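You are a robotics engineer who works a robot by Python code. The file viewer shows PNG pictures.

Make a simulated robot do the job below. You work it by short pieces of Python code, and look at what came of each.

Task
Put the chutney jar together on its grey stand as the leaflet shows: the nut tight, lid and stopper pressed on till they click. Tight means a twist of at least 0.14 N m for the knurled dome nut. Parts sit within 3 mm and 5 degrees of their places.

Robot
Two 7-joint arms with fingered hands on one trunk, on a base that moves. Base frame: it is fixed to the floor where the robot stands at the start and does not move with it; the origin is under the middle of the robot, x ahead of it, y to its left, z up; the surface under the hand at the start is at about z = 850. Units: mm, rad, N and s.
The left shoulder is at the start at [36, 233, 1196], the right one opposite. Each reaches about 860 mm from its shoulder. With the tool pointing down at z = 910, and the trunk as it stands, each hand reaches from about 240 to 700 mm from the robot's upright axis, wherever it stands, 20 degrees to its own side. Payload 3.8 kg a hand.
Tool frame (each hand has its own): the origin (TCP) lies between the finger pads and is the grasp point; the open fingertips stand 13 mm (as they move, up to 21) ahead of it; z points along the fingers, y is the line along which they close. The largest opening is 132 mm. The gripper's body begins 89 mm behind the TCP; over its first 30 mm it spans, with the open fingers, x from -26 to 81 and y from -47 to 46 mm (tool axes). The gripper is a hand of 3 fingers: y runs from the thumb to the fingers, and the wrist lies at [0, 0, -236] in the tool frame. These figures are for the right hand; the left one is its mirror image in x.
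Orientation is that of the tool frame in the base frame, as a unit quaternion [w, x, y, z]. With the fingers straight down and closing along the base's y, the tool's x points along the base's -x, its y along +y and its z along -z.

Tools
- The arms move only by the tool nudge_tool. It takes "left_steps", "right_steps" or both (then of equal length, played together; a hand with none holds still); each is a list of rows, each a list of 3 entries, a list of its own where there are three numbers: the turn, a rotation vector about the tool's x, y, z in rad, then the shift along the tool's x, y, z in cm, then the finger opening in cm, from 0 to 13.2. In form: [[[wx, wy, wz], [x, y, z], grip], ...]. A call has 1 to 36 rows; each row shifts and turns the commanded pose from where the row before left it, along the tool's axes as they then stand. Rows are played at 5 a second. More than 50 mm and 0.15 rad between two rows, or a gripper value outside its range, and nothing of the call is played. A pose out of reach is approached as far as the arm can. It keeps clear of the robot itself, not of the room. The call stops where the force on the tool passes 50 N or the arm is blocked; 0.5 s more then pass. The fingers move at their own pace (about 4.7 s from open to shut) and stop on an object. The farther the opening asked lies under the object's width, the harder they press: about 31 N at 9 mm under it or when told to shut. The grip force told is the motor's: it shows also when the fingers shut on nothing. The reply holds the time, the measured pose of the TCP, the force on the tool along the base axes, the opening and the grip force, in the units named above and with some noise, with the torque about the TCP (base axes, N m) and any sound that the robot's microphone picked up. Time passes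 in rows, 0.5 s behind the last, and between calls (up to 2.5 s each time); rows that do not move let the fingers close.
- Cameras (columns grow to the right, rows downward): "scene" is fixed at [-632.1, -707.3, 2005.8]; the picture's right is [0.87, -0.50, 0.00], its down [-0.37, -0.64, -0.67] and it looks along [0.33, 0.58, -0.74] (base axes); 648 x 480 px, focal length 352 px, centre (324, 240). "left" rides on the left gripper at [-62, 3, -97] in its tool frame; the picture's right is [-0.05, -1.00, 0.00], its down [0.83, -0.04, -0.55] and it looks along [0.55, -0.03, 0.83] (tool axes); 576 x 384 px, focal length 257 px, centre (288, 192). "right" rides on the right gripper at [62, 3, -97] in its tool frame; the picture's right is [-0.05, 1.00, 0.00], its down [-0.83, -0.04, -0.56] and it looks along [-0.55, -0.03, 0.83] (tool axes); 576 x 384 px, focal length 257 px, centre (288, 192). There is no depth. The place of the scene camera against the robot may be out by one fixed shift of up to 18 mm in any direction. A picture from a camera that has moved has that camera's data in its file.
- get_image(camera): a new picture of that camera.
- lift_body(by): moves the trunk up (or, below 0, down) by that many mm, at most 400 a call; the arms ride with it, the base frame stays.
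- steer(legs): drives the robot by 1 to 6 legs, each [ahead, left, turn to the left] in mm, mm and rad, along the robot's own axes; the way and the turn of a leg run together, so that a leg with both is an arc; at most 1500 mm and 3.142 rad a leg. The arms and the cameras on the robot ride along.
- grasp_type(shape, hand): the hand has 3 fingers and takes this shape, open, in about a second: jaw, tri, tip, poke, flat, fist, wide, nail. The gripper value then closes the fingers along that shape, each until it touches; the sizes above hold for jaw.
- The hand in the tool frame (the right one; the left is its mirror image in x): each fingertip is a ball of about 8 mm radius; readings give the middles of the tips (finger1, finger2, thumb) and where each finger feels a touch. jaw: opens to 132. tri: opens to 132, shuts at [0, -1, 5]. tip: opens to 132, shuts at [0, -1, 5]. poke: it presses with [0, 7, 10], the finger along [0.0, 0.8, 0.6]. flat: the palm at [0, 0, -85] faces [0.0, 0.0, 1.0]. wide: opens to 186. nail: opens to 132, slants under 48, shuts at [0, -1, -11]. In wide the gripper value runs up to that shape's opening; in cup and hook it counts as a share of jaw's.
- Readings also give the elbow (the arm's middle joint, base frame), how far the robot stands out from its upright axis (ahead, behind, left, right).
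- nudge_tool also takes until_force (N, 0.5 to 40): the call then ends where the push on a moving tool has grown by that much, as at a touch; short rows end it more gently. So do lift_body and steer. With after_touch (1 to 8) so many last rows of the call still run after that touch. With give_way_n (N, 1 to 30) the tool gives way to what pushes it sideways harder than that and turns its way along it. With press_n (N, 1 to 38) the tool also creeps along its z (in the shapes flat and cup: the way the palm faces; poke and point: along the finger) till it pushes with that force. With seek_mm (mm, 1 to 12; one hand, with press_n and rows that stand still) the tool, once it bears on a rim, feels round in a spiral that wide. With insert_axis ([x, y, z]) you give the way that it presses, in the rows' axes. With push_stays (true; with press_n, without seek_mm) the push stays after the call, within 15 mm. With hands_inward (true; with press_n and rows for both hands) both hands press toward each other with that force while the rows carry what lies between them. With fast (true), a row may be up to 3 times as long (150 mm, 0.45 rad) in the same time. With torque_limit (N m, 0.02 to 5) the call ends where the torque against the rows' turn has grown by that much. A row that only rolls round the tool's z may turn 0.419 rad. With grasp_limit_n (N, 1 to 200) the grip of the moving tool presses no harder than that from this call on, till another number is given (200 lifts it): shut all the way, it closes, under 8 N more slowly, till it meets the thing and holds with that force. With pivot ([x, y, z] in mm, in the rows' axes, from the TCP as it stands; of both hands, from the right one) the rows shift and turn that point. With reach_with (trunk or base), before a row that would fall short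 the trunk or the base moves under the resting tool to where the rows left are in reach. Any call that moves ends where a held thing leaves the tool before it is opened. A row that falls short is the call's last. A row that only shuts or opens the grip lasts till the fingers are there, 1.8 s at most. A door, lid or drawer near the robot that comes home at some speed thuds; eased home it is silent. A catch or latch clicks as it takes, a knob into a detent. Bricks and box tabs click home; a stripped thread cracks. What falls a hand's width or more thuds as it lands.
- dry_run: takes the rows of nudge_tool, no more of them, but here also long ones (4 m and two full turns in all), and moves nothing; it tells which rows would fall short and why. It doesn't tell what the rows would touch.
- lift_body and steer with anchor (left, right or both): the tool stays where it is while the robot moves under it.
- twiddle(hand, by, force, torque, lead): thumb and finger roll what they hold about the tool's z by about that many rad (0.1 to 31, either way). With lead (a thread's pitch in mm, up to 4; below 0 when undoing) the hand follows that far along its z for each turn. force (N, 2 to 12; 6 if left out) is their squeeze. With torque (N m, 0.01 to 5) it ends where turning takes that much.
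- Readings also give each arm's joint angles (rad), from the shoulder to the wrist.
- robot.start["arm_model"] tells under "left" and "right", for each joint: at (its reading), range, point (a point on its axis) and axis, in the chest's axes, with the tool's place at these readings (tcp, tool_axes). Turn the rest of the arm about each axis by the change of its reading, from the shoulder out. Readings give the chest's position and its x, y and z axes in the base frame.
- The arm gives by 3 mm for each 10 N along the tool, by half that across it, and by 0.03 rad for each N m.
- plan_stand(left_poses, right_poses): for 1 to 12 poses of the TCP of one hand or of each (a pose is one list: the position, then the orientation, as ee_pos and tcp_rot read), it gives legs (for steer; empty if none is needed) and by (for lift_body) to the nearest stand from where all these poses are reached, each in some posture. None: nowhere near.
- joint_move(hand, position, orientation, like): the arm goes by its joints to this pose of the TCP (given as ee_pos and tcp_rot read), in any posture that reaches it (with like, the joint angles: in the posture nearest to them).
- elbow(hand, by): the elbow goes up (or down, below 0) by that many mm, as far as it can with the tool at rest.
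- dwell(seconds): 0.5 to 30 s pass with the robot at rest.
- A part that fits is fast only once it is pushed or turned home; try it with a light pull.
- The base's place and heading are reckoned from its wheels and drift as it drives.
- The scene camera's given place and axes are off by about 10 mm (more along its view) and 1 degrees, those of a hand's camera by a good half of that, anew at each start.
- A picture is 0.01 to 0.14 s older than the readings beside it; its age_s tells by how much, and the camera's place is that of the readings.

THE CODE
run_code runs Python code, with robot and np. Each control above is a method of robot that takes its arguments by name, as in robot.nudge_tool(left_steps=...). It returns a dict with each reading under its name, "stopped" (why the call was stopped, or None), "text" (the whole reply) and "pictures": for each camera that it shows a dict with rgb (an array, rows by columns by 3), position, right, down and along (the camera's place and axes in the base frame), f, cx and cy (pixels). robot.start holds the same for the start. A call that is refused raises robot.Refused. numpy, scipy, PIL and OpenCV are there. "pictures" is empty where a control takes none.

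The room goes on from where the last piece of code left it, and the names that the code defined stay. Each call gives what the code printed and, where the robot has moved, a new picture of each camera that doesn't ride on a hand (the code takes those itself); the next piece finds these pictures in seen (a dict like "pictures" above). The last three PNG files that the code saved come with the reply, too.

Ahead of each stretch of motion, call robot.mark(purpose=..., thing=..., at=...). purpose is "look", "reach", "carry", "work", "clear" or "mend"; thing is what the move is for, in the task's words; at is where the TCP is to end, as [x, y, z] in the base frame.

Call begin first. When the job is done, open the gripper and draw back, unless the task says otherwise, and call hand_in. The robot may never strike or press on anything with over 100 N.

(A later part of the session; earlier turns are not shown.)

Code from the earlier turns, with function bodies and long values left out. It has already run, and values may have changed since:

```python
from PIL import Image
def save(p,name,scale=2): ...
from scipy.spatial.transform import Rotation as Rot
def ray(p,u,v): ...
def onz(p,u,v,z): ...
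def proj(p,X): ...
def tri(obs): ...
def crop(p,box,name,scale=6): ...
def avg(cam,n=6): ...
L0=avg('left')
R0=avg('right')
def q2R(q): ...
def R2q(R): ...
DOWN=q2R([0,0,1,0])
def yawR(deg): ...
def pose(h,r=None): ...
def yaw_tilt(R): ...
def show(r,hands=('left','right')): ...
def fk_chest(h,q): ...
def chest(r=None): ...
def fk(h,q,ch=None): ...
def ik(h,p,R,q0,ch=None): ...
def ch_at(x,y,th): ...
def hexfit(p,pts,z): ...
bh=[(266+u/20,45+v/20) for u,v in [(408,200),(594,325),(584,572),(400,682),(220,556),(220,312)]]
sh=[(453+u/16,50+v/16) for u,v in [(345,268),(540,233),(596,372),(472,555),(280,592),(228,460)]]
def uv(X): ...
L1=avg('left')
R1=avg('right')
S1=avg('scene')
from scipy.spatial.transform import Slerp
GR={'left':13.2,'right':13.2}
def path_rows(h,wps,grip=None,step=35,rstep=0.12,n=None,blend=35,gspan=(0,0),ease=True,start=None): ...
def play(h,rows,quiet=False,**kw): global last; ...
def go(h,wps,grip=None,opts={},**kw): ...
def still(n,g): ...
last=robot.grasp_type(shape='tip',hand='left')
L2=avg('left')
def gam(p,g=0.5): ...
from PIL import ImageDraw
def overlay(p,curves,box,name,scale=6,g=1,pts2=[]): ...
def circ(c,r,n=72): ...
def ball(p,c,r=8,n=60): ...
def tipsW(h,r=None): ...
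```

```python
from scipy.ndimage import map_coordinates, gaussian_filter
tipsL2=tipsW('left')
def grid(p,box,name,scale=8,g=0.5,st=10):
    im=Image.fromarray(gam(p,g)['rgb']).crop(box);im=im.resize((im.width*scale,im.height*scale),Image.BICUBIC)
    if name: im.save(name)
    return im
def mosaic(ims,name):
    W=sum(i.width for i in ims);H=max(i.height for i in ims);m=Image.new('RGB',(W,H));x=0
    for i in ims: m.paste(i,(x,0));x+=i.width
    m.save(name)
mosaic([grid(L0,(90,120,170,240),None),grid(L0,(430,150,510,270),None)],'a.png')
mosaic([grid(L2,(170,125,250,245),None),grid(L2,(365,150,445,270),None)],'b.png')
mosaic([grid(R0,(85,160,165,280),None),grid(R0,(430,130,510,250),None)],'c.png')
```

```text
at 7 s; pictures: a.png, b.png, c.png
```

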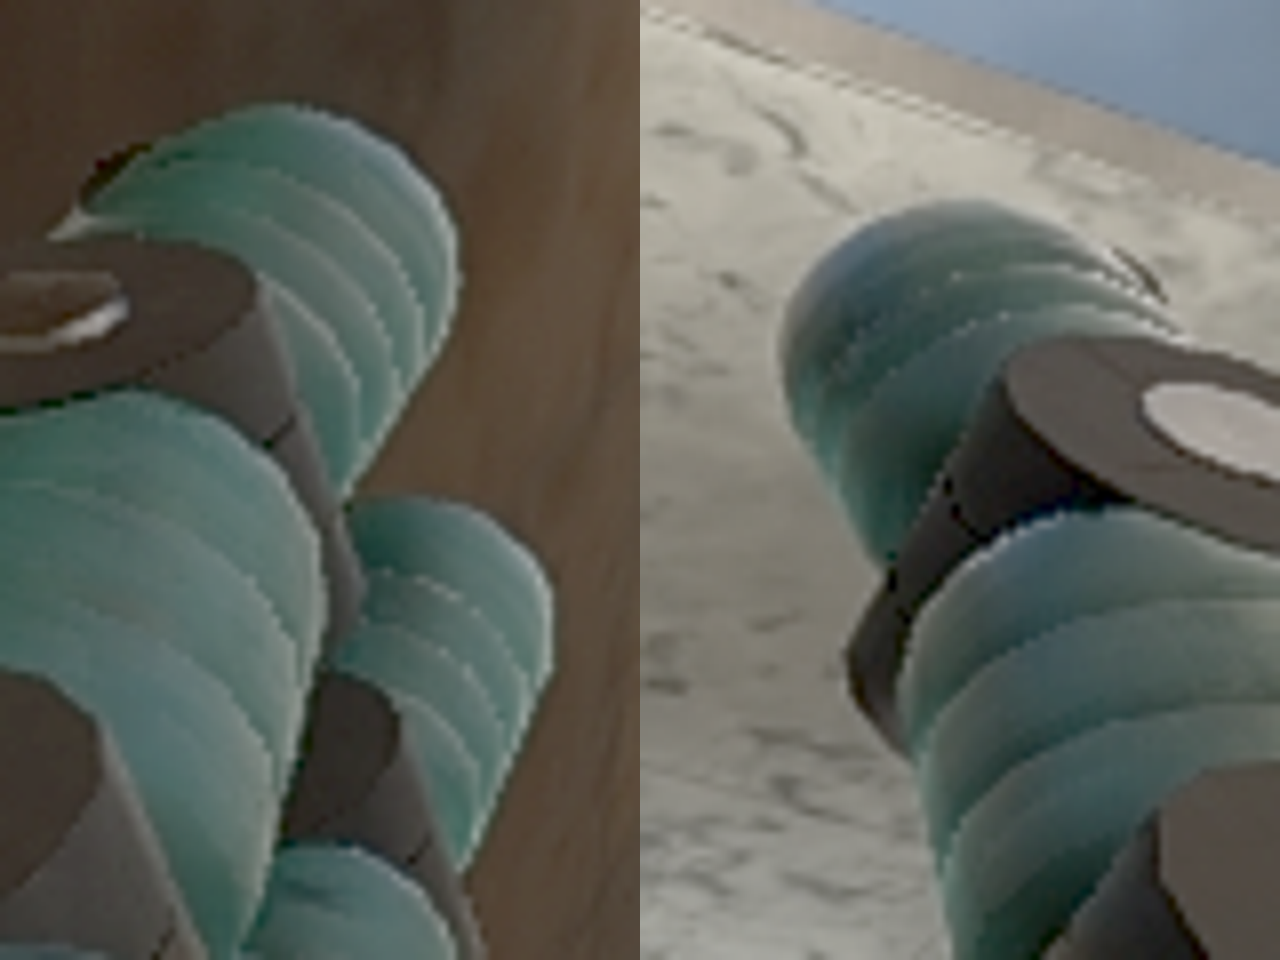

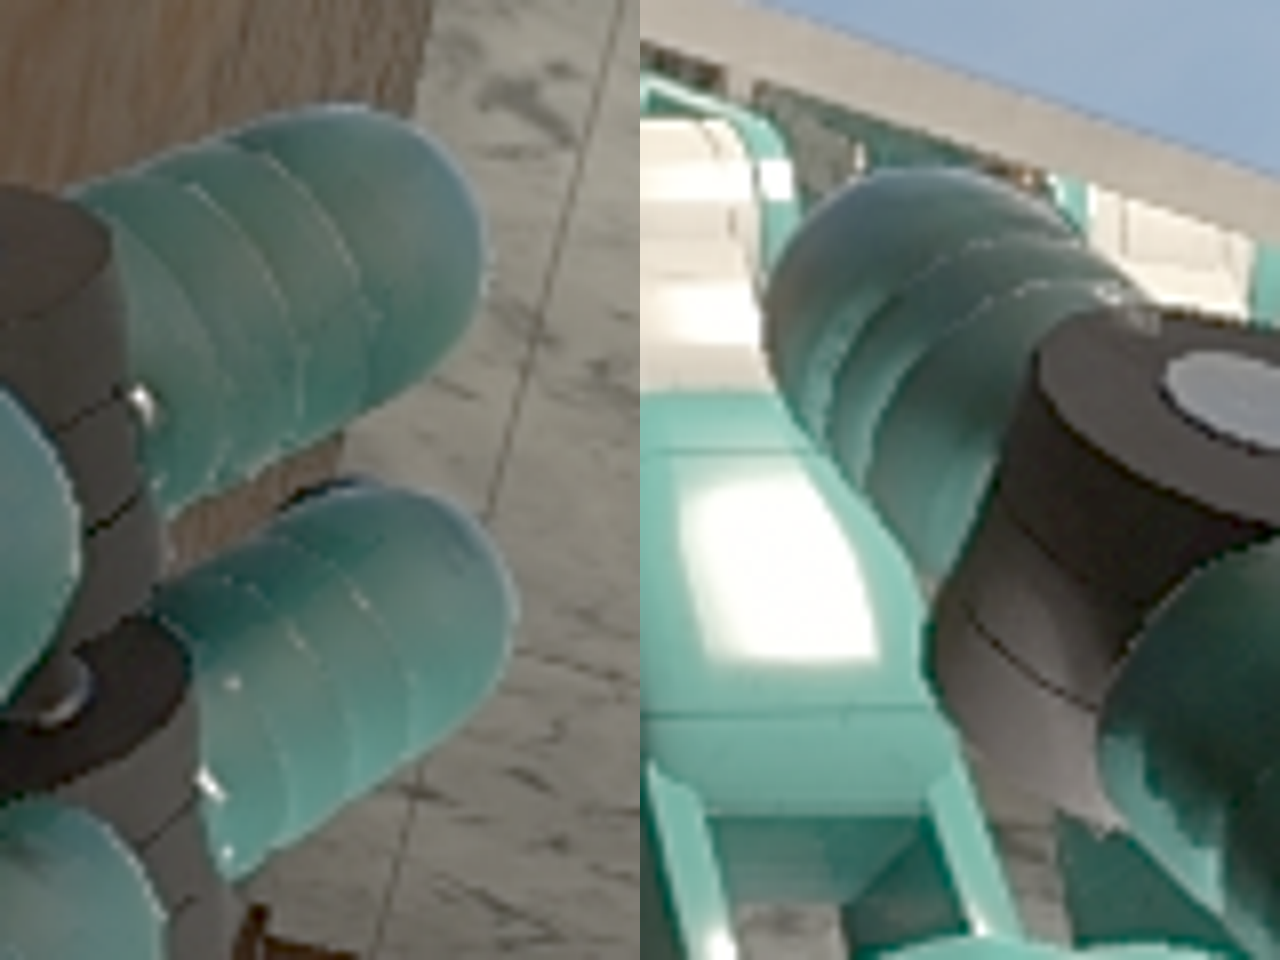

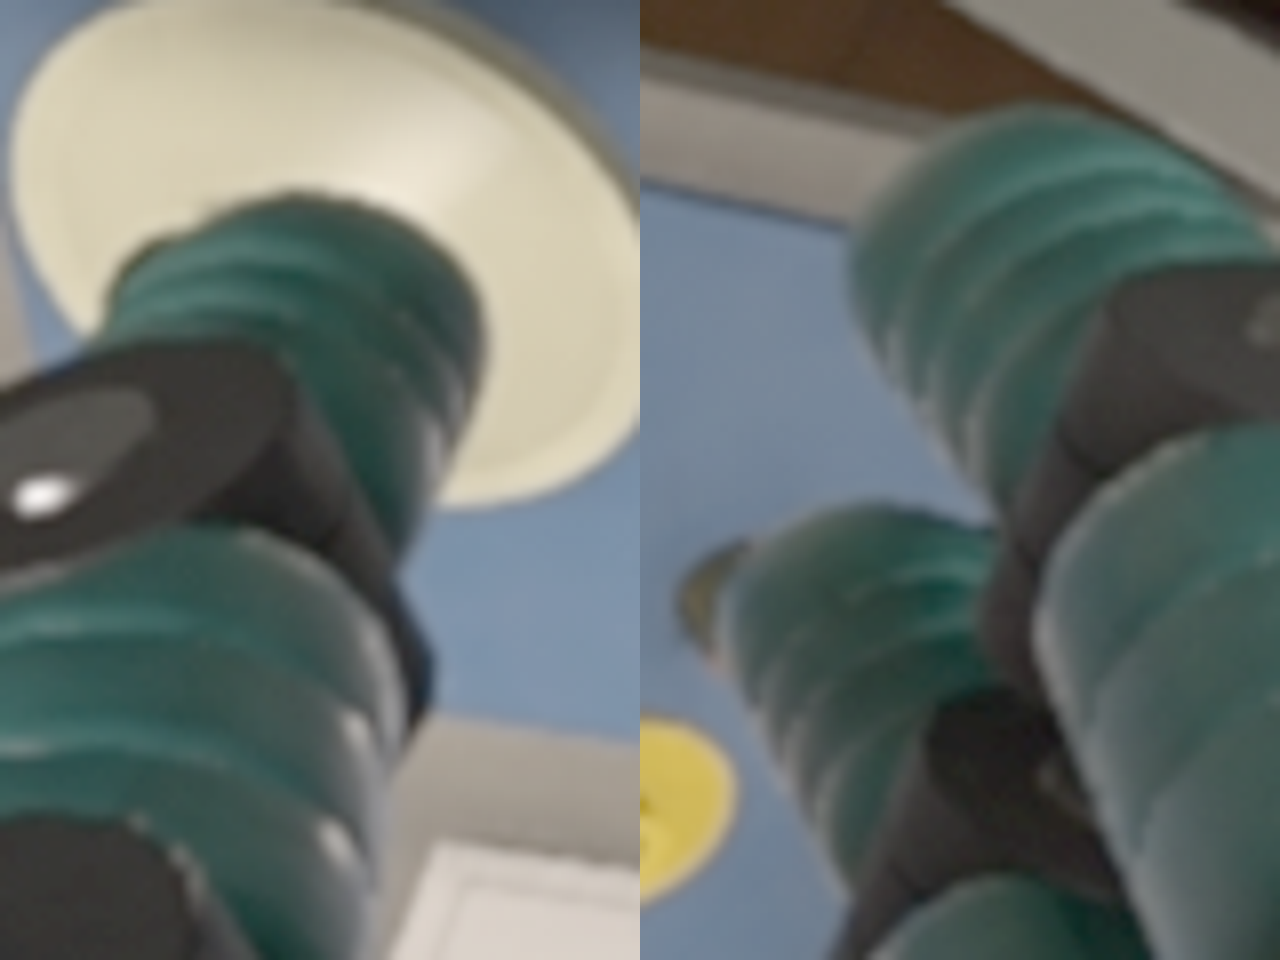

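```python
class BA:
    def __init__(s): s.v={};s.pri={};s.obs=[];s.views={}
    def par(s,n,val,sig=1e3):
        val=np.atleast_1d(np.array(val,float));s.v[n]=val.copy();s.pri[n]=(val.copy(),np.broadcast_to(np.array(sig,float),val.shape).copy())
    def view(s,n,p,cam,old=False,rd=None):
        s.views[n]=(p,cam,old,rd);s.par('view_'+n,np.zeros(6),[.4,.4,.4,.0007,.0007,.0007])
    def cam(s,n,v=None):
        v=v or s.v;p,cam,old,rd=s.views[n];return s.fix(p,cam,v,v['view_'+n],old)
    def fix(s,p,cam,v=None,e=np.zeros(6),old=False):
        v=v or s.v
        M=np.c_[p['right'],p['down'],p['along']];m=v['m_'+cam]
        M=Rot.from_rotvec(e[3:]).as_matrix()@M
        o=p['position']+e[:3]+M@m[:3];M=M@Rot.from_rotvec(m[3:6]).as_matrix()
        if old:
            od=v['odo'];Z=Rot.from_euler('z',od[2]).as_matrix();o=Z@o+[od[0],od[1],0];M=Z@M
        q=dict(p);q.update(position=o,right=M[:,0],down=M[:,1],along=M[:,2],f=p['f']*(1+m[6]));return q
    def pt(s,view,fn,uv_,sig=0.4,tag=''): s.obs.append(('p',view,fn,np.atleast_2d(np.array(uv_,float)),sig,tag))
    def cv(s,view,fn,uv_,sig=0.6,tag=''): s.obs.append(('c',view,fn,np.atleast_2d(np.array(uv_,float)),sig,tag))
    def r1(s,o,v,c):
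        k,view,fn,U,sig,tag=o;q=proj(c,np.atleast_2d(fn(v,c)))
        if k=='p': return (q-U).ravel()
        A=q;B=np.roll(q,-1,0);D=B-A
        t=np.clip(((U[:,None]-A)*D).sum(-1)/((D*D).sum(-1)+1e-9),0,1);E=U[:,None]-(A+t[...,None]*D)
        j=(E*E).sum(-1).argmin(1);d=D[j]/np.linalg.norm(D[j],axis=1)[:,None];e=U-A[j]
        return e[:,0]*d[:,1]-e[:,1]*d[:,0]
    def solve(s,free=None,views=None,verbose=True):
        names=[n for n in (free or s.v)];obs=[o for o in s.obs if views is None or o[1] in views]
        idx=np.r_[0,np.cumsum([len(s.v[n]) for n in names])]
        class Rec(dict):
            def __getitem__(d,k): d.used.add(k);return dict.__getitem__(d,k)
        dep=[]
        for o in obs:
            r=Rec(s.v);r.used=set();s.r1(o,r,s.cam(o[1],r));dep.append(r.used)
        lam=1e-6
        for it in range(12):
            cams={n:s.cam(n) for n in set(o[1] for o in obs)}
            rs=[s.r1(o,s.v,cams[o[1]])/o[4] for o in obs];oi=np.r_[0,np.cumsum([len(r) for r in rs])]
            J=np.zeros((oi[-1],idx[-1]))
            for a,n in enumerate(names):
                js=[j for j in range(len(obs)) if n in dep[j]]
                for k in range(len(s.v[n])):
                    h=1e-5;v=dict(s.v);v[n]=s.v[n].copy();v[n][k]+=h;cc={}
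                    for j in js:
                        o=obs[j]
                        if o[1] not in cc: cc[o[1]]=s.cam(o[1],v) if n[:2]=='m_' or n[:5]=='view_' or n=='odo' else cams[o[1]]
                        d=(s.r1(o,v,cc[o[1]])/o[4]-rs[j]);d[np.abs(d)>0.1]=0
                        J[oi[j]:oi[j+1],idx[a]+k]=d/h
            r=np.concatenate(rs);w=1/(1+(r/(2 if it>2 else 20))**2)
            x=np.concatenate([s.v[n] for n in names]);x0=np.concatenate([s.pri[n][0] for n in names]);sg=np.concatenate([s.pri[n][1] for n in names])
            H=J.T@(J*w[:,None])+np.diag(1/sg**2);g=J.T@(w*r)+(x-x0)/sg**2
            dx=-np.linalg.solve(H,g);x=x+dx
            for a,n in enumerate(names): s.v[n]=x[idx[a]:idx[a+1]]
            if it>3 and dx@H@dx<0.01: break
        sd=np.sqrt(np.diag(np.linalg.inv(H)))
        for a,n in enumerate(names):
            if verbose is True and n[:5]!='view_' or (verbose and verbose is not True and n in verbose): print(n,s.v[n].round(4 if n[:2]=='m_' else 2),'+-',sd[idx[a]:idx[a+1]].round(4 if n[:2]=='m_' else 2))
        if verbose: print('rms',' '.join('%s:%s=%.2f'%(o[1],o[5],np.sqrt(np.mean(r**2))*o[4]) for o,r in list(zip(obs,rs))[-40:]))
def snap(c,curve,rng=2.5,keep=None,pol=0,minc=4,g=0.7,ch=None):
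    q=proj(c,curve);t=np.roll(q,-1,0)-np.roll(q,1,0);n=np.c_[t[:,1],-t[:,0]];n/=np.linalg.norm(n,axis=1)[:,None]
    if ((q-q.mean(0))*n).sum()<0: n=-n
    im=(c['rgb']/255.)**g*255
    if ch is not None: im=np.repeat((im@np.array(ch,float))[...,None],3,2)
    im=gaussian_filter(im,(0.6,0.6,0));out=[];ss=np.arange(-rng-.5,rng+.51,0.1)
    for i in range(len(q)):
        if not(3<q[i,0]<im.shape[1]-3 and 3<q[i,1]<im.shape[0]-3): continue
        if keep is not None and not keep(q[i],n[i]): continue
        P_=q[i]+ss[:,None]*n[i]
        pr=np.stack([map_coordinates(im[...,k],[P_[:,1]-.5,P_[:,0]-.5],order=1,mode='nearest') for k in range(3)],1)
        d=pr[10:]-pr[:-10];m=np.linalg.norm(d,axis=1)/1.73 if pol==0 else pol*d.mean(1)
        m=gaussian_filter(m,3,mode='nearest');j=m.argmax()
        if m[j]>minc and 0<j<len(m)-1: out.append(P_[j+5])
    return np.array(out)
def hexv(x,dz=0):
    a=np.radians(x[4]+60*np.arange(6));return np.c_[x[0]+x[3]*np.cos(a),x[1]+x[3]*np.sin(a),x[2]+dz+0*a]
B=BA()
for c in ['left','right']: B.par('m_'+c,np.zeros(7),[5,5,6,.01,.01,.01,.001])
B.par('odo',[0,0,0],[4,4,.005])
B.view('L0',L0,'left',True);B.view('R0',R0,'right',True);B.view('L1',L1,'left');B.view('R1',R1,'right');B.view('L2',L2,'left')
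# nominal mounts (tool frame)
MN={}
for h,p in (('left',L0),('right',R0)):
    Rr=q2R(robot.start[h+'_tcp_rot']);MN[h]=(np.array([-61.8 if h=='left' else 61.8,3,-97.2]),None)
MN['left']=(MN['left'][0],DOWN.inv().as_matrix()@np.c_[L2['right'],L2['down'],L2['along']])
Mr=MN['left'][1].copy();Mr[0,:]*=-1;Mr[:,0]*=-1;MN['right']=(MN['right'][0],Mr)
print(MN, DOWN.inv().as_matrix()@np.c_[R1['right'],R1['down'],R1['along']])
def tool_of(c,h,v=None):
    v=v or B.v;m=v['m_'+h];M=np.c_[c['right'],c['down'],c['along']]@Rot.from_rotvec(-m[3:6]).as_matrix()
    o=c['position']-M@m[:3];T=M@MN[h][1].T;return o-T@MN[h][0],T
def intool(c,h,X,v=None):
    o,T=tool_of(c,h,v);return o+np.asarray(X)@T.T
B.par('rb',[8,8.5],.5)
def addball(view,h,name,val,sig,pts,k):
    B.par(name,val,sig);B.cv(view,lambda v,c:ball(c,intool(c,h,v[name],v),v['rb'][k]),pts,0.5,name)
def px(o,s,pts): return np.array(o)+np.array(pts,float)/s
addball('L0','left','tL0a',[-12,74,5],.3,px((90,120),8,[(230,112),(280,104),(340,116),(400,152),(440,200),(458,260),(450,322)]),0)
addball('L0','left','tL0b',[12,74,5],.3,px((90,120),8,[(400,497),(450,502),(500,526),(540,570),(553,620),(548,665)]),0)
addball('L0','left','tL0c',[0,-74.8,4],.3,px((350,150),8,[(790,420),(779,360),(800,290),(850,238),(910,207),(970,199),(1030,208)]),1)
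addball('L2','left','tL2a',[-12,39,6],[.2,3,.6],px((170,125),8,[(290,110),(350,102),(410,120),(460,170),(486,240),(475,310),(440,358)]),0)
addball('L2','left','tL2b',[12,39,6],[.2,3,.6],px((170,125),8,[(400,484),(450,500),(495,545),(518,600),(507,665),(470,715)]),0)
addball('L2','left','tL2c',[0,-43,5],[.2,3,.6],px((285,150),8,[(782,395),(764,330),(778,255),(830,195),(900,169),(970,174),(1030,200)]),1)
addball('R0','right','tR0c',[0,-75,4.2],.3,px((85,160),8,[(240,200),(310,190),(380,205),(440,245),(480,300),(490,350),(478,405)]),1)
addball('R0','right','tR0a',[12,74,5],.3,px((350,130),8,[(862,325),(849,265),(875,195),(930,142),(1000,110),(1060,104),(1120,120)]),0)
addball('R0','right','tR0b',[-12,74,5],.3,px((350,130),8,[(728,675),(718,620),(740,565),(800,520),(870,499),(930,506)]),0)
B.par('bolt',[519,205,865,16,1.4]);B.par('sock',[525,-76,880,16.3,-15.3]);B.par('boltH',[60]);B.par('zm',[853],10)
B.pt('L0',lambda v,c:hexv(v['bolt'])[[0,5,4,3,2,1]],bh,.4,'bh')
B.pt('L2',lambda v,c:hexv(v['bolt'])[[0,5,4,2,1]],px((263,60),16,[(406,200),(614,342),(606,592),(190,582),(190,328)]),.3,'bh')
B.pt('L2',lambda v,c:v['bolt'][:3]+[0,0,v['boltH'][0]],px((263,60),16,[(400,652)]),.3,'bt')
B.pt('L0',lambda v,c:v['bolt'][:3]+[0,0,v['boltH'][0]],px((266,45),20,[(400,545)]),.4,'bt')
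B.pt('L0',lambda v,c:hexv(v['sock'])[[1,0,5,4,3,2]],sh,.4,'sh')
B.pt('L2',lambda v,c:hexv(v['sock'])[[4,3,2]],px((400,0),6,[(997,682),(893,701),(873,628)]),.4,'sh')
B.par('mc',[524,343]);
B.pt('L0',lambda v,c:np.r_[v['mc'],v['zm']],[(388/2,115/2)],.6,'mc');B.pt('L2',lambda v,c:np.r_[v['mc'],v['zm']],[(317/2,150/2)],.6,'mc')
B.par('odo',[0.4,3.2,0],[.6,1,.002])
B.solve()
crop(R0,(320,170,450,255),'a.png',9)
crop(L1,(370,0,576,165),'b.png',6)
```

```text
{'left': (array([-61.8,   3. , -97.2]), array([[-0.051,  0.83 ,  0.555],
       [-0.999, -0.043, -0.029],
       [-0.   , -0.555,  0.832]])), 'right': (array([ 61.8,   3. , -97.2]), array([[-0.051, -0.83 , -0.555],
       [ 0.999, -0.043, -0.029],
       [ 0.   , -0.555,  0.832]]))} [[-0.056 -0.83  -0.554]
 [ 0.999 -0.046 -0.031]
 [ 0.001 -0.555  0.832]]
m_left [-7.218 -2.295  5.096  0.001  0.001 -0.005  0.   ] +- [0.815 0.653 0.403 0.005 0.005 0.003 0.001]
m_right [-2.873 -6.613  7.952  0.     0.002  0.002  0.   ] +- [1.393 1.058 0.411 0.009 0.009 0.003 0.001]
odo [ 0.47  2.54 -0.  ] +- [0.55 0.78 0.  ]
rb [7.6  8.68] +- [0.1  0.13]
tL0a [-11.9   73.94   4.99] +- [0.22 0.25 0.28]
tL0b [11.62 74.15  5.17] +- [0.23 0.24 0.26]
tL0c [ -0.12 -74.9    3.95] +- [0.26 0.29 0.29]
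tL2a [-11.85  39.14   5.51] +- [0.17 0.32 0.45]
tL2b [11.98 39.    6.05] +- [0.19 0.29 0.38]
tL2c [  0.04 -43.73   4.94] +- [0.18 0.39 0.44]
tR0c [ -0.01 -75.01   4.16] +- [0.29 0.3  0.3 ]
tR0a [11.86 74.06  4.9 ] +- [0.24 0.25 0.28]
tR0b [-11.86  73.96   5.11] +- [0.25 0.25 0.27]
bolt [520.87 212.11 874.14  15.43   1.76] +- [1.87 0.75 6.39 0.34 0.47]
sock [527.12 -59.96 888.19  15.66 -15.45] +- [1.57 1.89 2.36 0.21 0.67]
boltH [45.96] +- [1.8]
zm [856.98] +- [6.35]
mc [523.55 348.66] +- [1.87 2.78]
rms L0:tL0a=0.21 L0:tL0b=0.17 L0:tL0c=0.35 L2:tL2a=0.27 L2:tL2b=0.17 L2:tL2c=0.25 R0:tR0c=0.20 R0:tR0a=0.24 R0:tR0b=0.24 L0:bh=0.20 L2:bh=0.11 L2:bt=0.08 L0:bt=0.17 L0:sh=0.25 L2:sh=0.20 L0:mc=0.11 L2:mc=0.08
at 7 s; pictures: a.png, b.png
```

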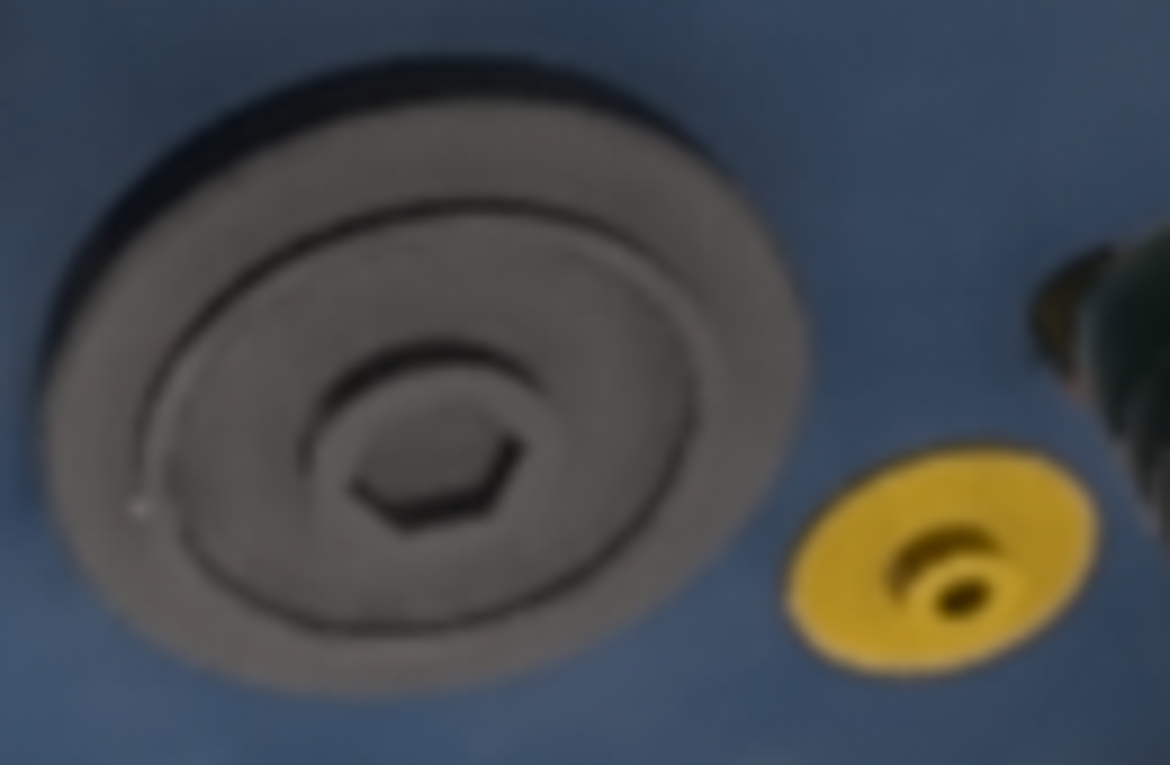

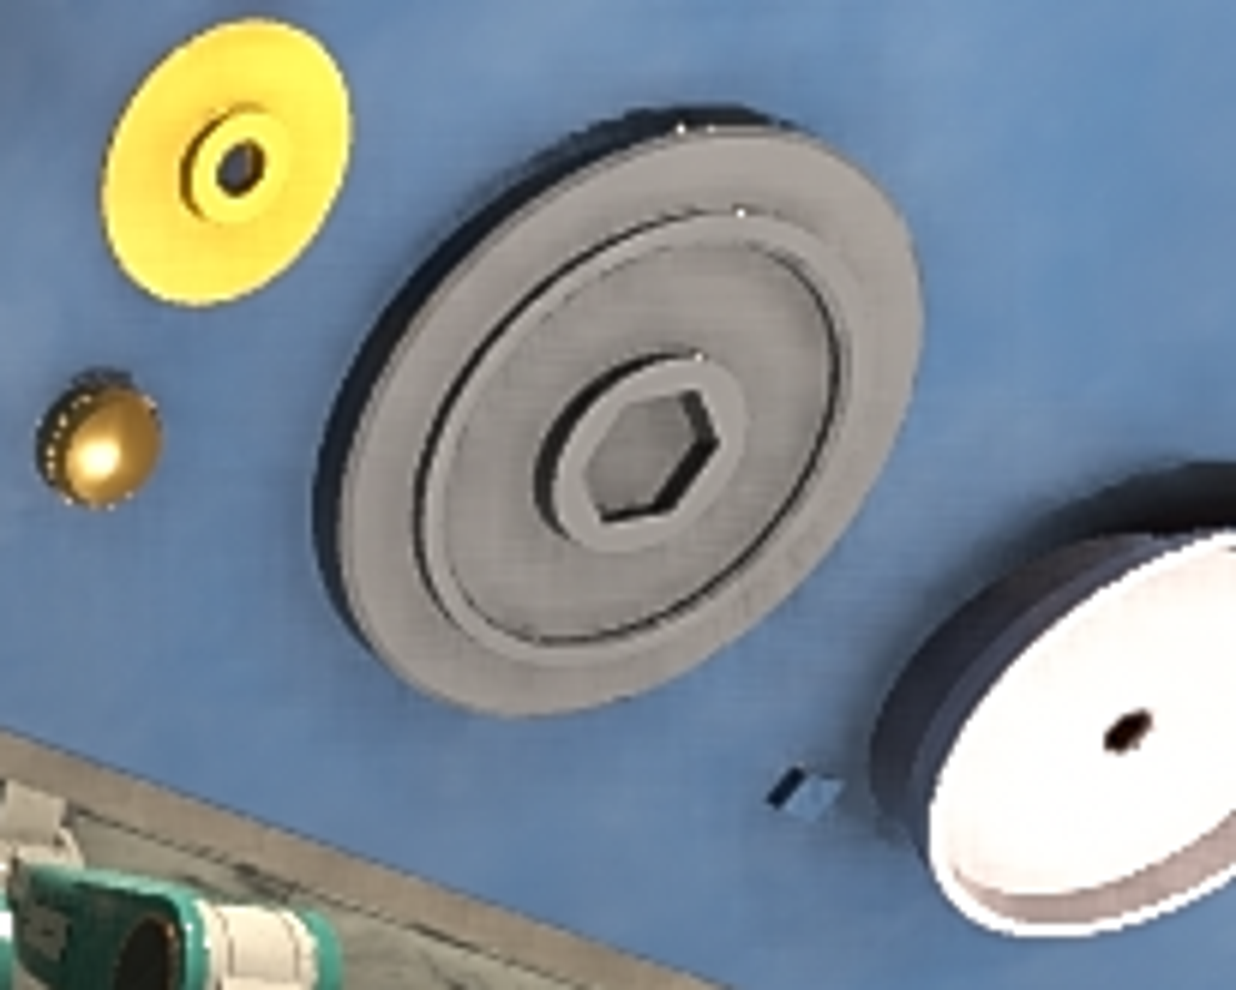

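```python
print(L1['position'],L1['right'],R1['position'],R1['right'])
R2=avg('right');print(R2['position'],R2['right'],np.abs(R2['rgb'].astype(float)-R1['rgb']).mean(),last['right_ee_pos'],last['right_tcp_rot'])
B.view('R1',R2,'right')
B.pt('R0',lambda v,c:hexv(v['sock'])[[5,0,1,2]],px((320,170),9,[(343,490),(404,536),(493,520),(530,445)]),.6,'sh')
B.par('dh',[471,-205,900]);B.par('yh',[578,48,872])
B.pt('L1',lambda v,c:v['dh'],px((370,0),6,[(1128,731)]),.3,'dh');B.pt('R0',lambda v,c:v['dh'],[(524.5/2,388.5/2)],.4,'dh');B.pt('R1',lambda v,c:v['dh'],[(576-376.5/2,384-531/2)],.4,'dh')
B.pt('L1',lambda v,c:v['yh'],px((370,0),6,[(241,167)]),.3,'yh');B.pt('R0',lambda v,c:v['yh'],px((320,170),9,[(961,598)]),.3,'yh');B.pt('L2',lambda v,c:v['yh'],px((400,0),6,[(418,200)]),.3,'yh')
B.par('red',[595,-320,860]);B.pt('R0',lambda v,c:v['red'],[(421.5/2,476/2)],.5,'red');B.pt('R1',lambda v,c:v['red'],[(576-546/2,384-399.5/2)],.5,'red')
B.solve(verbose=False)
def cfit(c,pts,z):
    X=np.array([onz(c,u,v,z) for u,v in pts]);A=np.c_[2*X[:,:2],np.ones(len(X))];s=np.linalg.lstsq(A,(X[:,:2]**2).sum(1),rcond=None)[0]
    return np.array([s[0],s[1],z,np.sqrt(s[2]+s[0]**2+s[1]**2)])
def coax(ax,name): return lambda v,c:circ(np.r_[v[ax][:2],v[name][0]],v[name][1])
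B.par('ydisc',[862,27]);B.par('drim',[910,52]);B.par('stop_',[878,68]);B.par('sbot',[858,68])
B.cv('L1',coax('yh','ydisc'),px((370,0),6,[(104,200),(250,18),(352,120),(200,307),(135,90),(310,240)]),.5,'yd')
B.cv('L1',coax('dh','drim'),px((370,0),6,[(928,840),(1040,938),(1000,690),(1120,575),(1210,535),(1200,888)]),.5,'dr')
B.cv('L1',coax('sock','stop_'),px((370,0),6,[(923,300),(870,180),(850,510),(700,660),(520,717),(400,675)]),.5,'st')
B.cv('L2',coax('sock','sbot'),px((400,0),6,[(449,700),(475,570),(600,380),(760,230),(490,830)]),.5,'sb')
B.solve(verbose=False)
def addc(view,fn,tag,sig=0.8,**kw):
    c=B.cam(view);U=snap(c,fn(B.v,c),**kw)
    if len(U): B.cv(view,fn,U,sig,tag)
    return U
for vw in ['L1','L2','R0']: addc(vw,coax('yh','ydisc'),'yd',1.0,rng=2,pol=-1,ch=[1,0,0])
for vw in ['L1','R1','R0']: addc(vw,coax('dh','drim'),'dr',1.0,rng=3,pol=-1)
B.solve()
for vw,box,nm in [('L2',(250,0,576,170),'a.png'),('R0',(190,150,450,290),'b.png'),('R1',(160,60,576,200),'c.png')]:
    c=B.cam(vw);overlay(c,[coax(a,b)(B.v,c) for a,b in [('yh','ydisc'),('dh','drim'),('sock','stop_'),('sock','sbot')]]+[hexv(B.v['sock']),hexv(B.v['bolt']),hexv(B.v['bolt'],-12)],box,nm,4)
```

```text
[ 578.9  204.3 1288.7] [ 0.052 -0.999 -0.001] [ 368.5 -322.5 1202.3] [ 0.056  0.999 -0.001]
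[ 368.5 -322.2 1202.4] [ 0.056  0.999 -0.001] 2.0208679952739197 [432.4, -325.3, 1104.9] [0.0, 0.0, 1.0, 0.0]
m_left [-7.071 -2.446  5.008 -0.002 -0.    -0.002  0.   ] +- [0.395 0.376 0.397 0.003 0.002 0.002 0.001]
m_right [-1.167 -5.186  7.972  0.013 -0.009  0.001  0.   ] +- [0.593 0.431 0.403 0.003 0.004 0.002 0.001]
odo [ 0.49  2.71 -0.  ] +- [0.4  0.66 0.  ]
rb [7.62 8.62] +- [0.1  0.12]
tL0a [-12.02  73.92   5.05] +- [0.21 0.24 0.27]
tL0b [11.53 74.2   5.2 ] +- [0.23 0.24 0.26]
tL0c [  0.09 -74.9    3.83] +- [0.23 0.29 0.28]
tL2a [-11.86  39.1    5.57] +- [0.17 0.27 0.44]
tL2b [11.98 39.04  6.06] +- [0.19 0.27 0.37]
tL2c [  0.09 -43.65   4.68] +- [0.18 0.37 0.42]
tR0c [ -0.02 -74.96   4.18] +- [0.27 0.29 0.29]
tR0a [11.74 74.09  4.83] +- [0.23 0.25 0.27]
tR0b [-11.79  73.84   5.24] +- [0.24 0.24 0.26]
bolt [520.44 211.88 874.23  15.44   1.55] +- [1.49 0.56 6.03 0.33 0.45]
sock [526.08 -58.84 890.23  15.58 -15.62] +- [0.79 0.8  1.06 0.17 0.6 ]
boltH [45.62] +- [1.57]
zm [857.17] +- [6.34]
mc [523.59 348.34] +- [1.49 2.71]
dh [ 468.67 -214.04  888.73] +- [0.8  0.71 1.1 ]
yh [577.3   47.68 872.57] +- [0.78 0.78 1.38]
red [ 568.09 -316.24  865.96] +- [2.01 1.15 2.61]
ydisc [863.56  27.45] +- [1.38 0.12]
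drim [899.72  53.65] +- [0.94 0.16]
stop_ [878.58  64.85] +- [1.57 0.56]
sbot [861.9   64.63] +- [1.69 0.78]
rms L0:tL0a=0.21 L0:tL0b=0.21 L0:tL0c=0.39 L2:tL2a=0.29 L2:tL2b=0.16 L2:tL2c=0.22 R0:tR0c=0.27 R0:tR0a=0.27 R0:tR0b=0.23 L0:bh=0.20 L2:bh=0.11 L2:bt=0.06 L0:bt=0.20 L0:sh=0.25 L2:sh=0.21 L0:mc=0.12 L2:mc=0.09 R0:sh=0.19 L1:dh=0.05 R0:dh=0.19 R1:dh=0.17 L1:yh=0.25 R0:yh=0.16 L2:yh=0.13 R0:red=0.06 R1:red=0.05 L1:yd=0.34 L1:dr=0.77 L1:st=0.38 L2:sb=0.70 L1:yd=0.16 L2:yd=0.26 R0:yd=0.20 L1:dr=0.15 R1:dr=0.13 R0:dr=0.14
at 7 s; pictures: a.png, b.png, c.png
```

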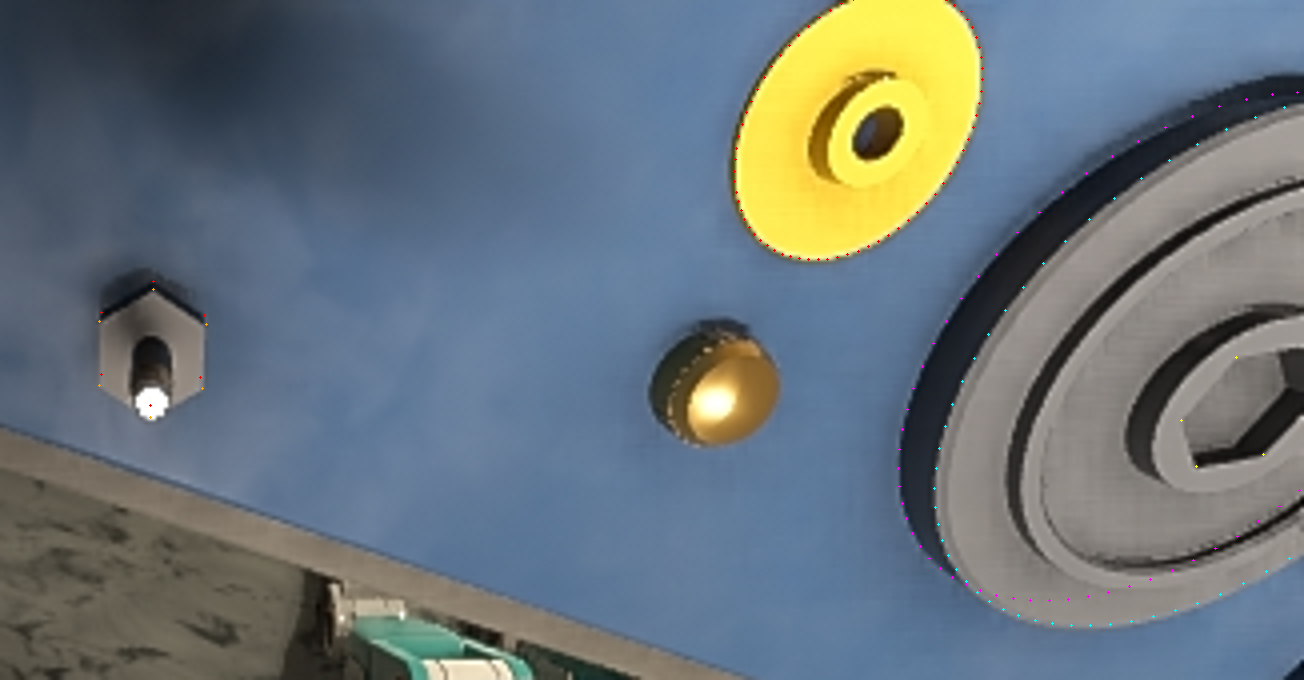

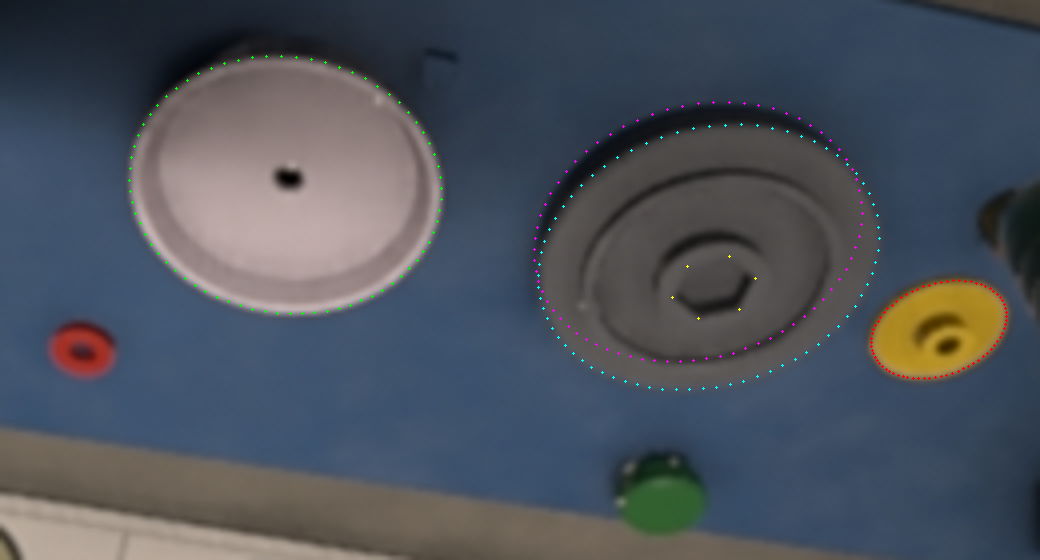

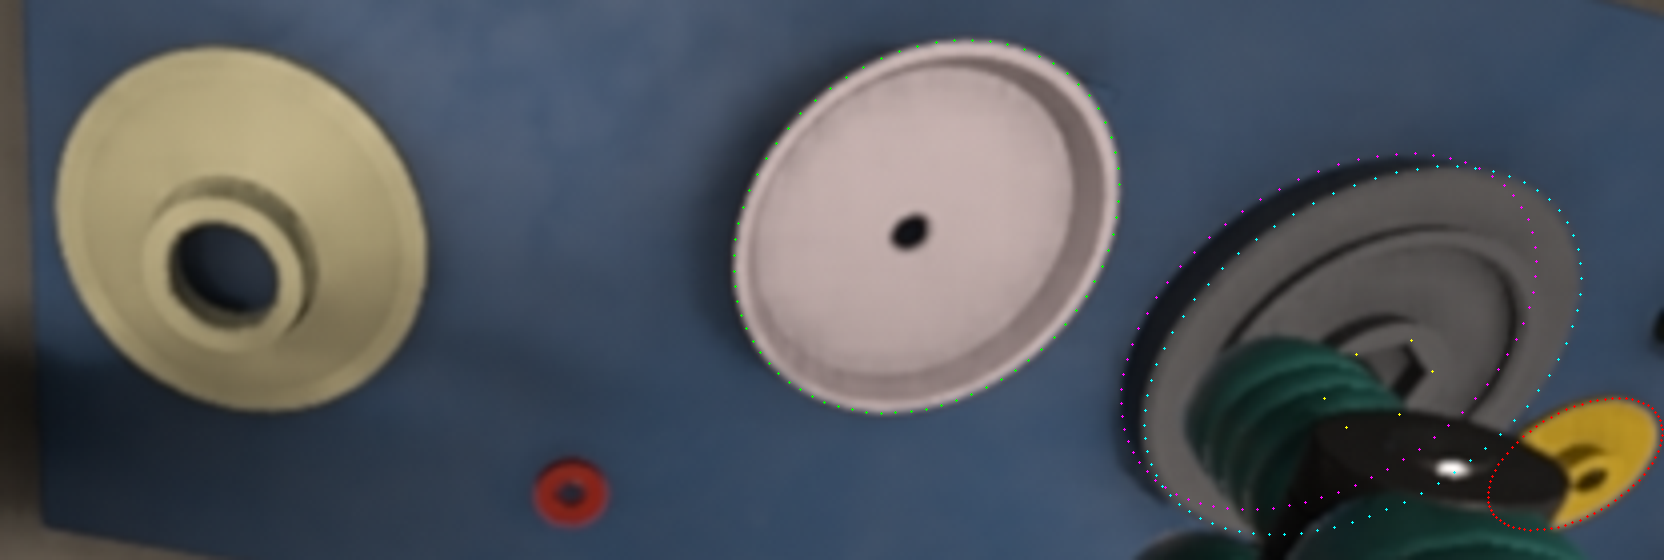

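```python
for rd in (robot.start,last):
  for h in ('left','right'):
    p,Rm,_=fk(h,rd[h+'_joint angles'],chest(rd));print(h,p,rd[h+'_ee_pos'],np.radians(yaw_tilt(Rot.from_matrix(Rm))))
for n in B.views: print(n,B.v['view_'+n].round(4), B.views[n][0]['position'], [np.round(B.views[n][0][k],4).tolist() for k in ('right','along')])
print(last['text'])
print(robot.get_image(camera='right')['text'])
import os;print(os.listdir('.'))
```

```text
left [ 515.829  201.583 1189.872] [516.3, 200.1, 1191.3] [ 0.     0.    -0.001]
right [ 332.137 -167.775 1104.175] [330.9, -167.3, 1105.2] [-0.002  0.001 -0.001]
left [ 519.01   205.176 1059.377] [517.8, 204.4, 1058.5] [-0.    -0.    -0.001]
right [ 432.547 -325.427 1105.347] [432.4, -325.3, 1104.9] [-0.002 -0.001  0.001]
L0 [ 0.131 -0.102 -0.083 -0.    -0.     0.   ] [ 577.2  203.3 1287.8] [[0.0532, -0.9986, 0.0013], [-0.5535, -0.0305, -0.8323]]
R0 [-0.092  0.023 -0.263 -0.     0.     0.   ] [ 269.3 -165.2 1203.1] [[0.0518, 0.9986, 0.001], [0.5541, -0.0279, -0.832]]
L1 [-0.234  0.028 -0.013 -0.     0.    -0.   ] [ 578.9  204.3 1288.7] [[0.0521, -0.9987, -0.0009], [-0.553, -0.0281, -0.8327]]
R1 [ 0.229 -0.09   0.126 -0.    -0.    -0.   ] [ 368.5 -322.2 1202.4] [[0.0556, 0.9985, -0.0009], [0.5546, -0.0316, -0.8315]]
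L2 [-0.034  0.142  0.226 -0.    -0.    -0.   ] [ 580.3  207.6 1155.9] [[0.0515, -0.9987, 0.0004], [-0.5546, -0.0288, -0.8316]]
time_s: 6.7
left_ee_pos: [517.8, 204.4, 1058.5]
left_tcp_rot: [0.0, 0.0, 1.0, 0.0]
left_contact_force: [0.3, 0.0, -0.4]
left_ft_torque: [-0.02, -0.04, -0.01]
left_width: 66.4
left_grasp_force: 11.7
left_shape: tip
left_fingertips: [[-12.3, 39.1, 5.7], [11.6, 39.2, 6.7], [0.1, -43.3, 4.9]]
left_joint angles: [1.995, 1.614, -1.686, 1.874, -1.229, 1.504, -0.951]
left_elbow: [262.8, 355.5, 1302.1]
right_ee_pos: [432.4, -325.3, 1104.9]
right_tcp_rot: [0.0, 0.0, 1.0, 0.0]
right_contact_force: [0.0, 0.5, -0.2]
right_ft_torque: [0.01, 0.02, 0.0]
right_width: 131.6
right_grasp_force: 0.0
right_shape: jaw
right_fingertips: [[12.3, 74.1, 5.2], [-11.6, 73.7, 5.5], [0.0, -75.3, 4.6]]
right_joint angles: [1.639, 1.164, -0.831, 2.18, 1.967, -1.848, -0.105]
right_elbow: [372.6, -603.5, 1247.3]
left joints allow a turn about the tool's z of: [2.094, -4.014]
trunk travel left (down, up): [-470.0, 12.0]
robot x, y, heading: [98.7, -156.6, 0.0]
stands out: [504.0, 280.0, 590.0, 517.0]
chest position: [93.6, -156.9, 1174.9]
chest axes: [[0.9842, -0.0014, -0.1768], [0.0015, 1.0, 0.0001], [0.1768, -0.0003, 0.9843]]
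taken
['now.json', '.link', 'r.png', '.new', 'a.png', '.mark', 'c.png', 's.png', '.shown', 'l.png', 'printed.txt', 'pics', 'b.png']
at 7 s; pictures: none, as the robot has not moved
```

```python
def repose(p,h,rd):
    o,Rr=pose(h,rd);T=Rr.as_matrix();M=T@MN[h][1];U,_,Vt=np.linalg.svd(M);M=U@Vt
    q=dict(p);q['raw']=p.get('raw',p['position']);f=fk(h,rd[h+'_joint angles'],chest(rd))[0]
    q.update(position=0.5*(o+T@MN[h][0])+0.3*q['raw']+0.2*(f+T@MN[h][0]),right=M[:,0],down=M[:,1],along=M[:,2]);return q
def addview(n,p,h,rd,old=False):
    B.views[n]=(repose(p,h,rd),h,old,rd);B.par('view_'+n,np.zeros(6),[.5,.5,.5,.001,.001,.001])
addview('L0',L0,'left',robot.start,True);addview('R0',R0,'right',robot.start,True)
addview('L2',L2,'left',last);addview('R1',R2,'right',last)
rd1={'left_ee_pos':[516.6,203.3,1190.7],'left_tcp_rot':[0,0,1,0],'left_joint angles':[2.211,1.559,-1.587,1.662,-1.11,1.829,-0.986],'chest position':[93.3,-158.5,1173.9],'chest axes':[[0.9838,-0.0014,-0.1793],[0.0015,1.0,0.0004],[0.1793,-0.0006,0.9838]]}
addview('L1',L1,'left',rd1)
B.solve(verbose=['m_left','m_right','bolt','sock','zm','ydisc','sbot','red','odo','boltH'])
def take(h,n):
    p=avg(h,4);addview(n,p,h,dict(last));c=B.cam(n);print(n,'tool est',tool_of(c,h)[0].round(1));return c
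def here(h,n): 
    o,T=tool_of(B.cam(n),h);return o,pose(h)[1]
b=B.v['bolt']
go('left',[((b[0],b[1]+1,950),yawR(b[4]))],grip=4.6,start=here('left','L2'))
c=take('left','L3');overlay(c,[hexv(B.v['bolt'])]+[ball(c,intool(c,'left',t)) for t in last['left_fingertips']],(140,40,576,280),'a.png',3,0.6)
```

```text
m_left [-7.325 -2.116  5.08   0.002  0.001 -0.003  0.   ] +- [0.428 0.42  0.398 0.003 0.002 0.002 0.001]
m_right [-1.254 -5.375  7.898  0.011 -0.009 -0.     0.   ] +- [0.578 0.48  0.405 0.004 0.003 0.002 0.001]
odo [ 0.38  2.54 -0.  ] +- [0.45 0.7  0.  ]
bolt [520.77 212.21 874.45  15.43   1.63] +- [1.59 0.64 6.38 0.34 0.45]
sock [526.79 -58.61 890.27  15.62 -15.53] +- [0.9  0.83 1.16 0.17 0.6 ]
boltH [46.14] +- [1.65]
zm [856.51] +- [6.41]
red [ 568.77 -315.42  867.23] +- [2.08 1.18 2.72]
ydisc [863.59  27.46] +- [1.47 0.12]
sbot [862.03  64.69] +- [1.77 0.79]
rms L0:tL0a=0.21 L0:tL0b=0.21 L0:tL0c=0.39 L2:tL2a=0.30 L2:tL2b=0.15 L2:tL2c=0.22 R0:tR0c=0.26 R0:tR0a=0.26 R0:tR0b=0.24 L0:bh=0.20 L2:bh=0.11 L2:bt=0.05 L0:bt=0.20 L0:sh=0.25 L2:sh=0.20 L0:mc=0.10 L2:mc=0.07 R0:sh=0.20 L1:dh=0.05 R0:dh=0.22 R1:dh=0.17 L1:yh=0.22 R0:yh=0.15 L2:yh=0.15 R0:red=0.15 R1:red=0.13 L1:yd=0.33 L1:dr=0.75 L1:st=0.39 L2:sb=0.68 L1:yd=0.16 L2:yd=0.23 R0:yd=0.20 L1:dr=0.15 R1:dr=0.12 R0:dr=0.15
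t 8.2 stopped: None
left pos [521.3, 212.1, 950.5] yaw,ty,tx [ 1.49 -0.12 -0.23] F [-0.4, -0.7, -0.3] T [0.04, 0.0, 0.0] w 46.6 gf 0.0
   tips [[-11.7, 31.5, 5.8], [11.8, 31.2, 5.6], [-0.2, -31.4, 3.6]] q [1.775, 1.578, -1.742, 1.913, -1.368, 1.25, -0.908]
   left joints allow a turn about the tool's z of : [2.094, -3.84]
   elbow uv [ 171.  416. 1272.]
L3 tool est [521.5 212.2 951.5]
at 8 s; pictures: scene, a.png
```

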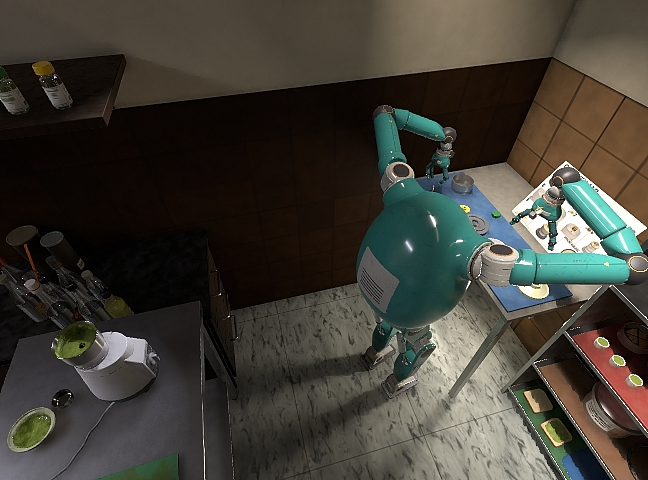

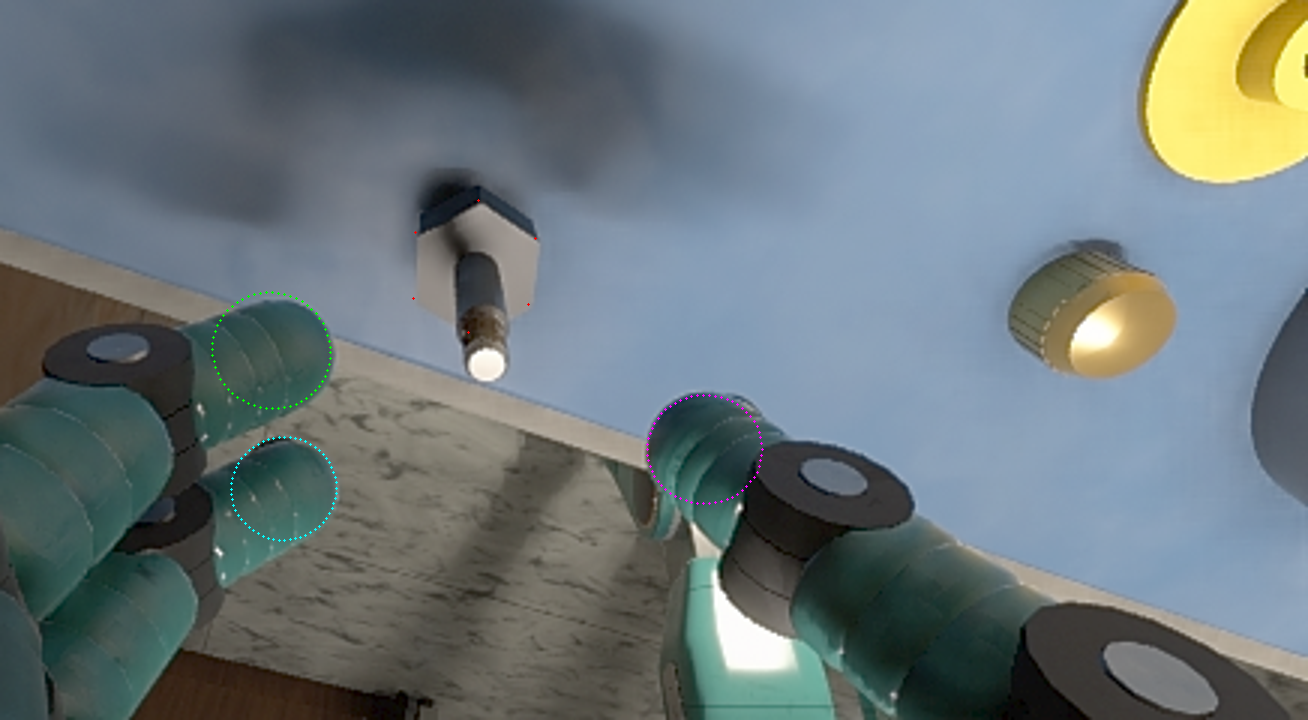

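```python
c=B.cam('L3');grid(c,(265,92,335,177),'a.png',12,0.7);grid(c,(465,110,545,175),'b.png',12,0.7)
grid(L2,(520,70,576,130),'c.png',14,0.7)
```

```text
at 8 s; pictures: a.png, b.png, c.png
```

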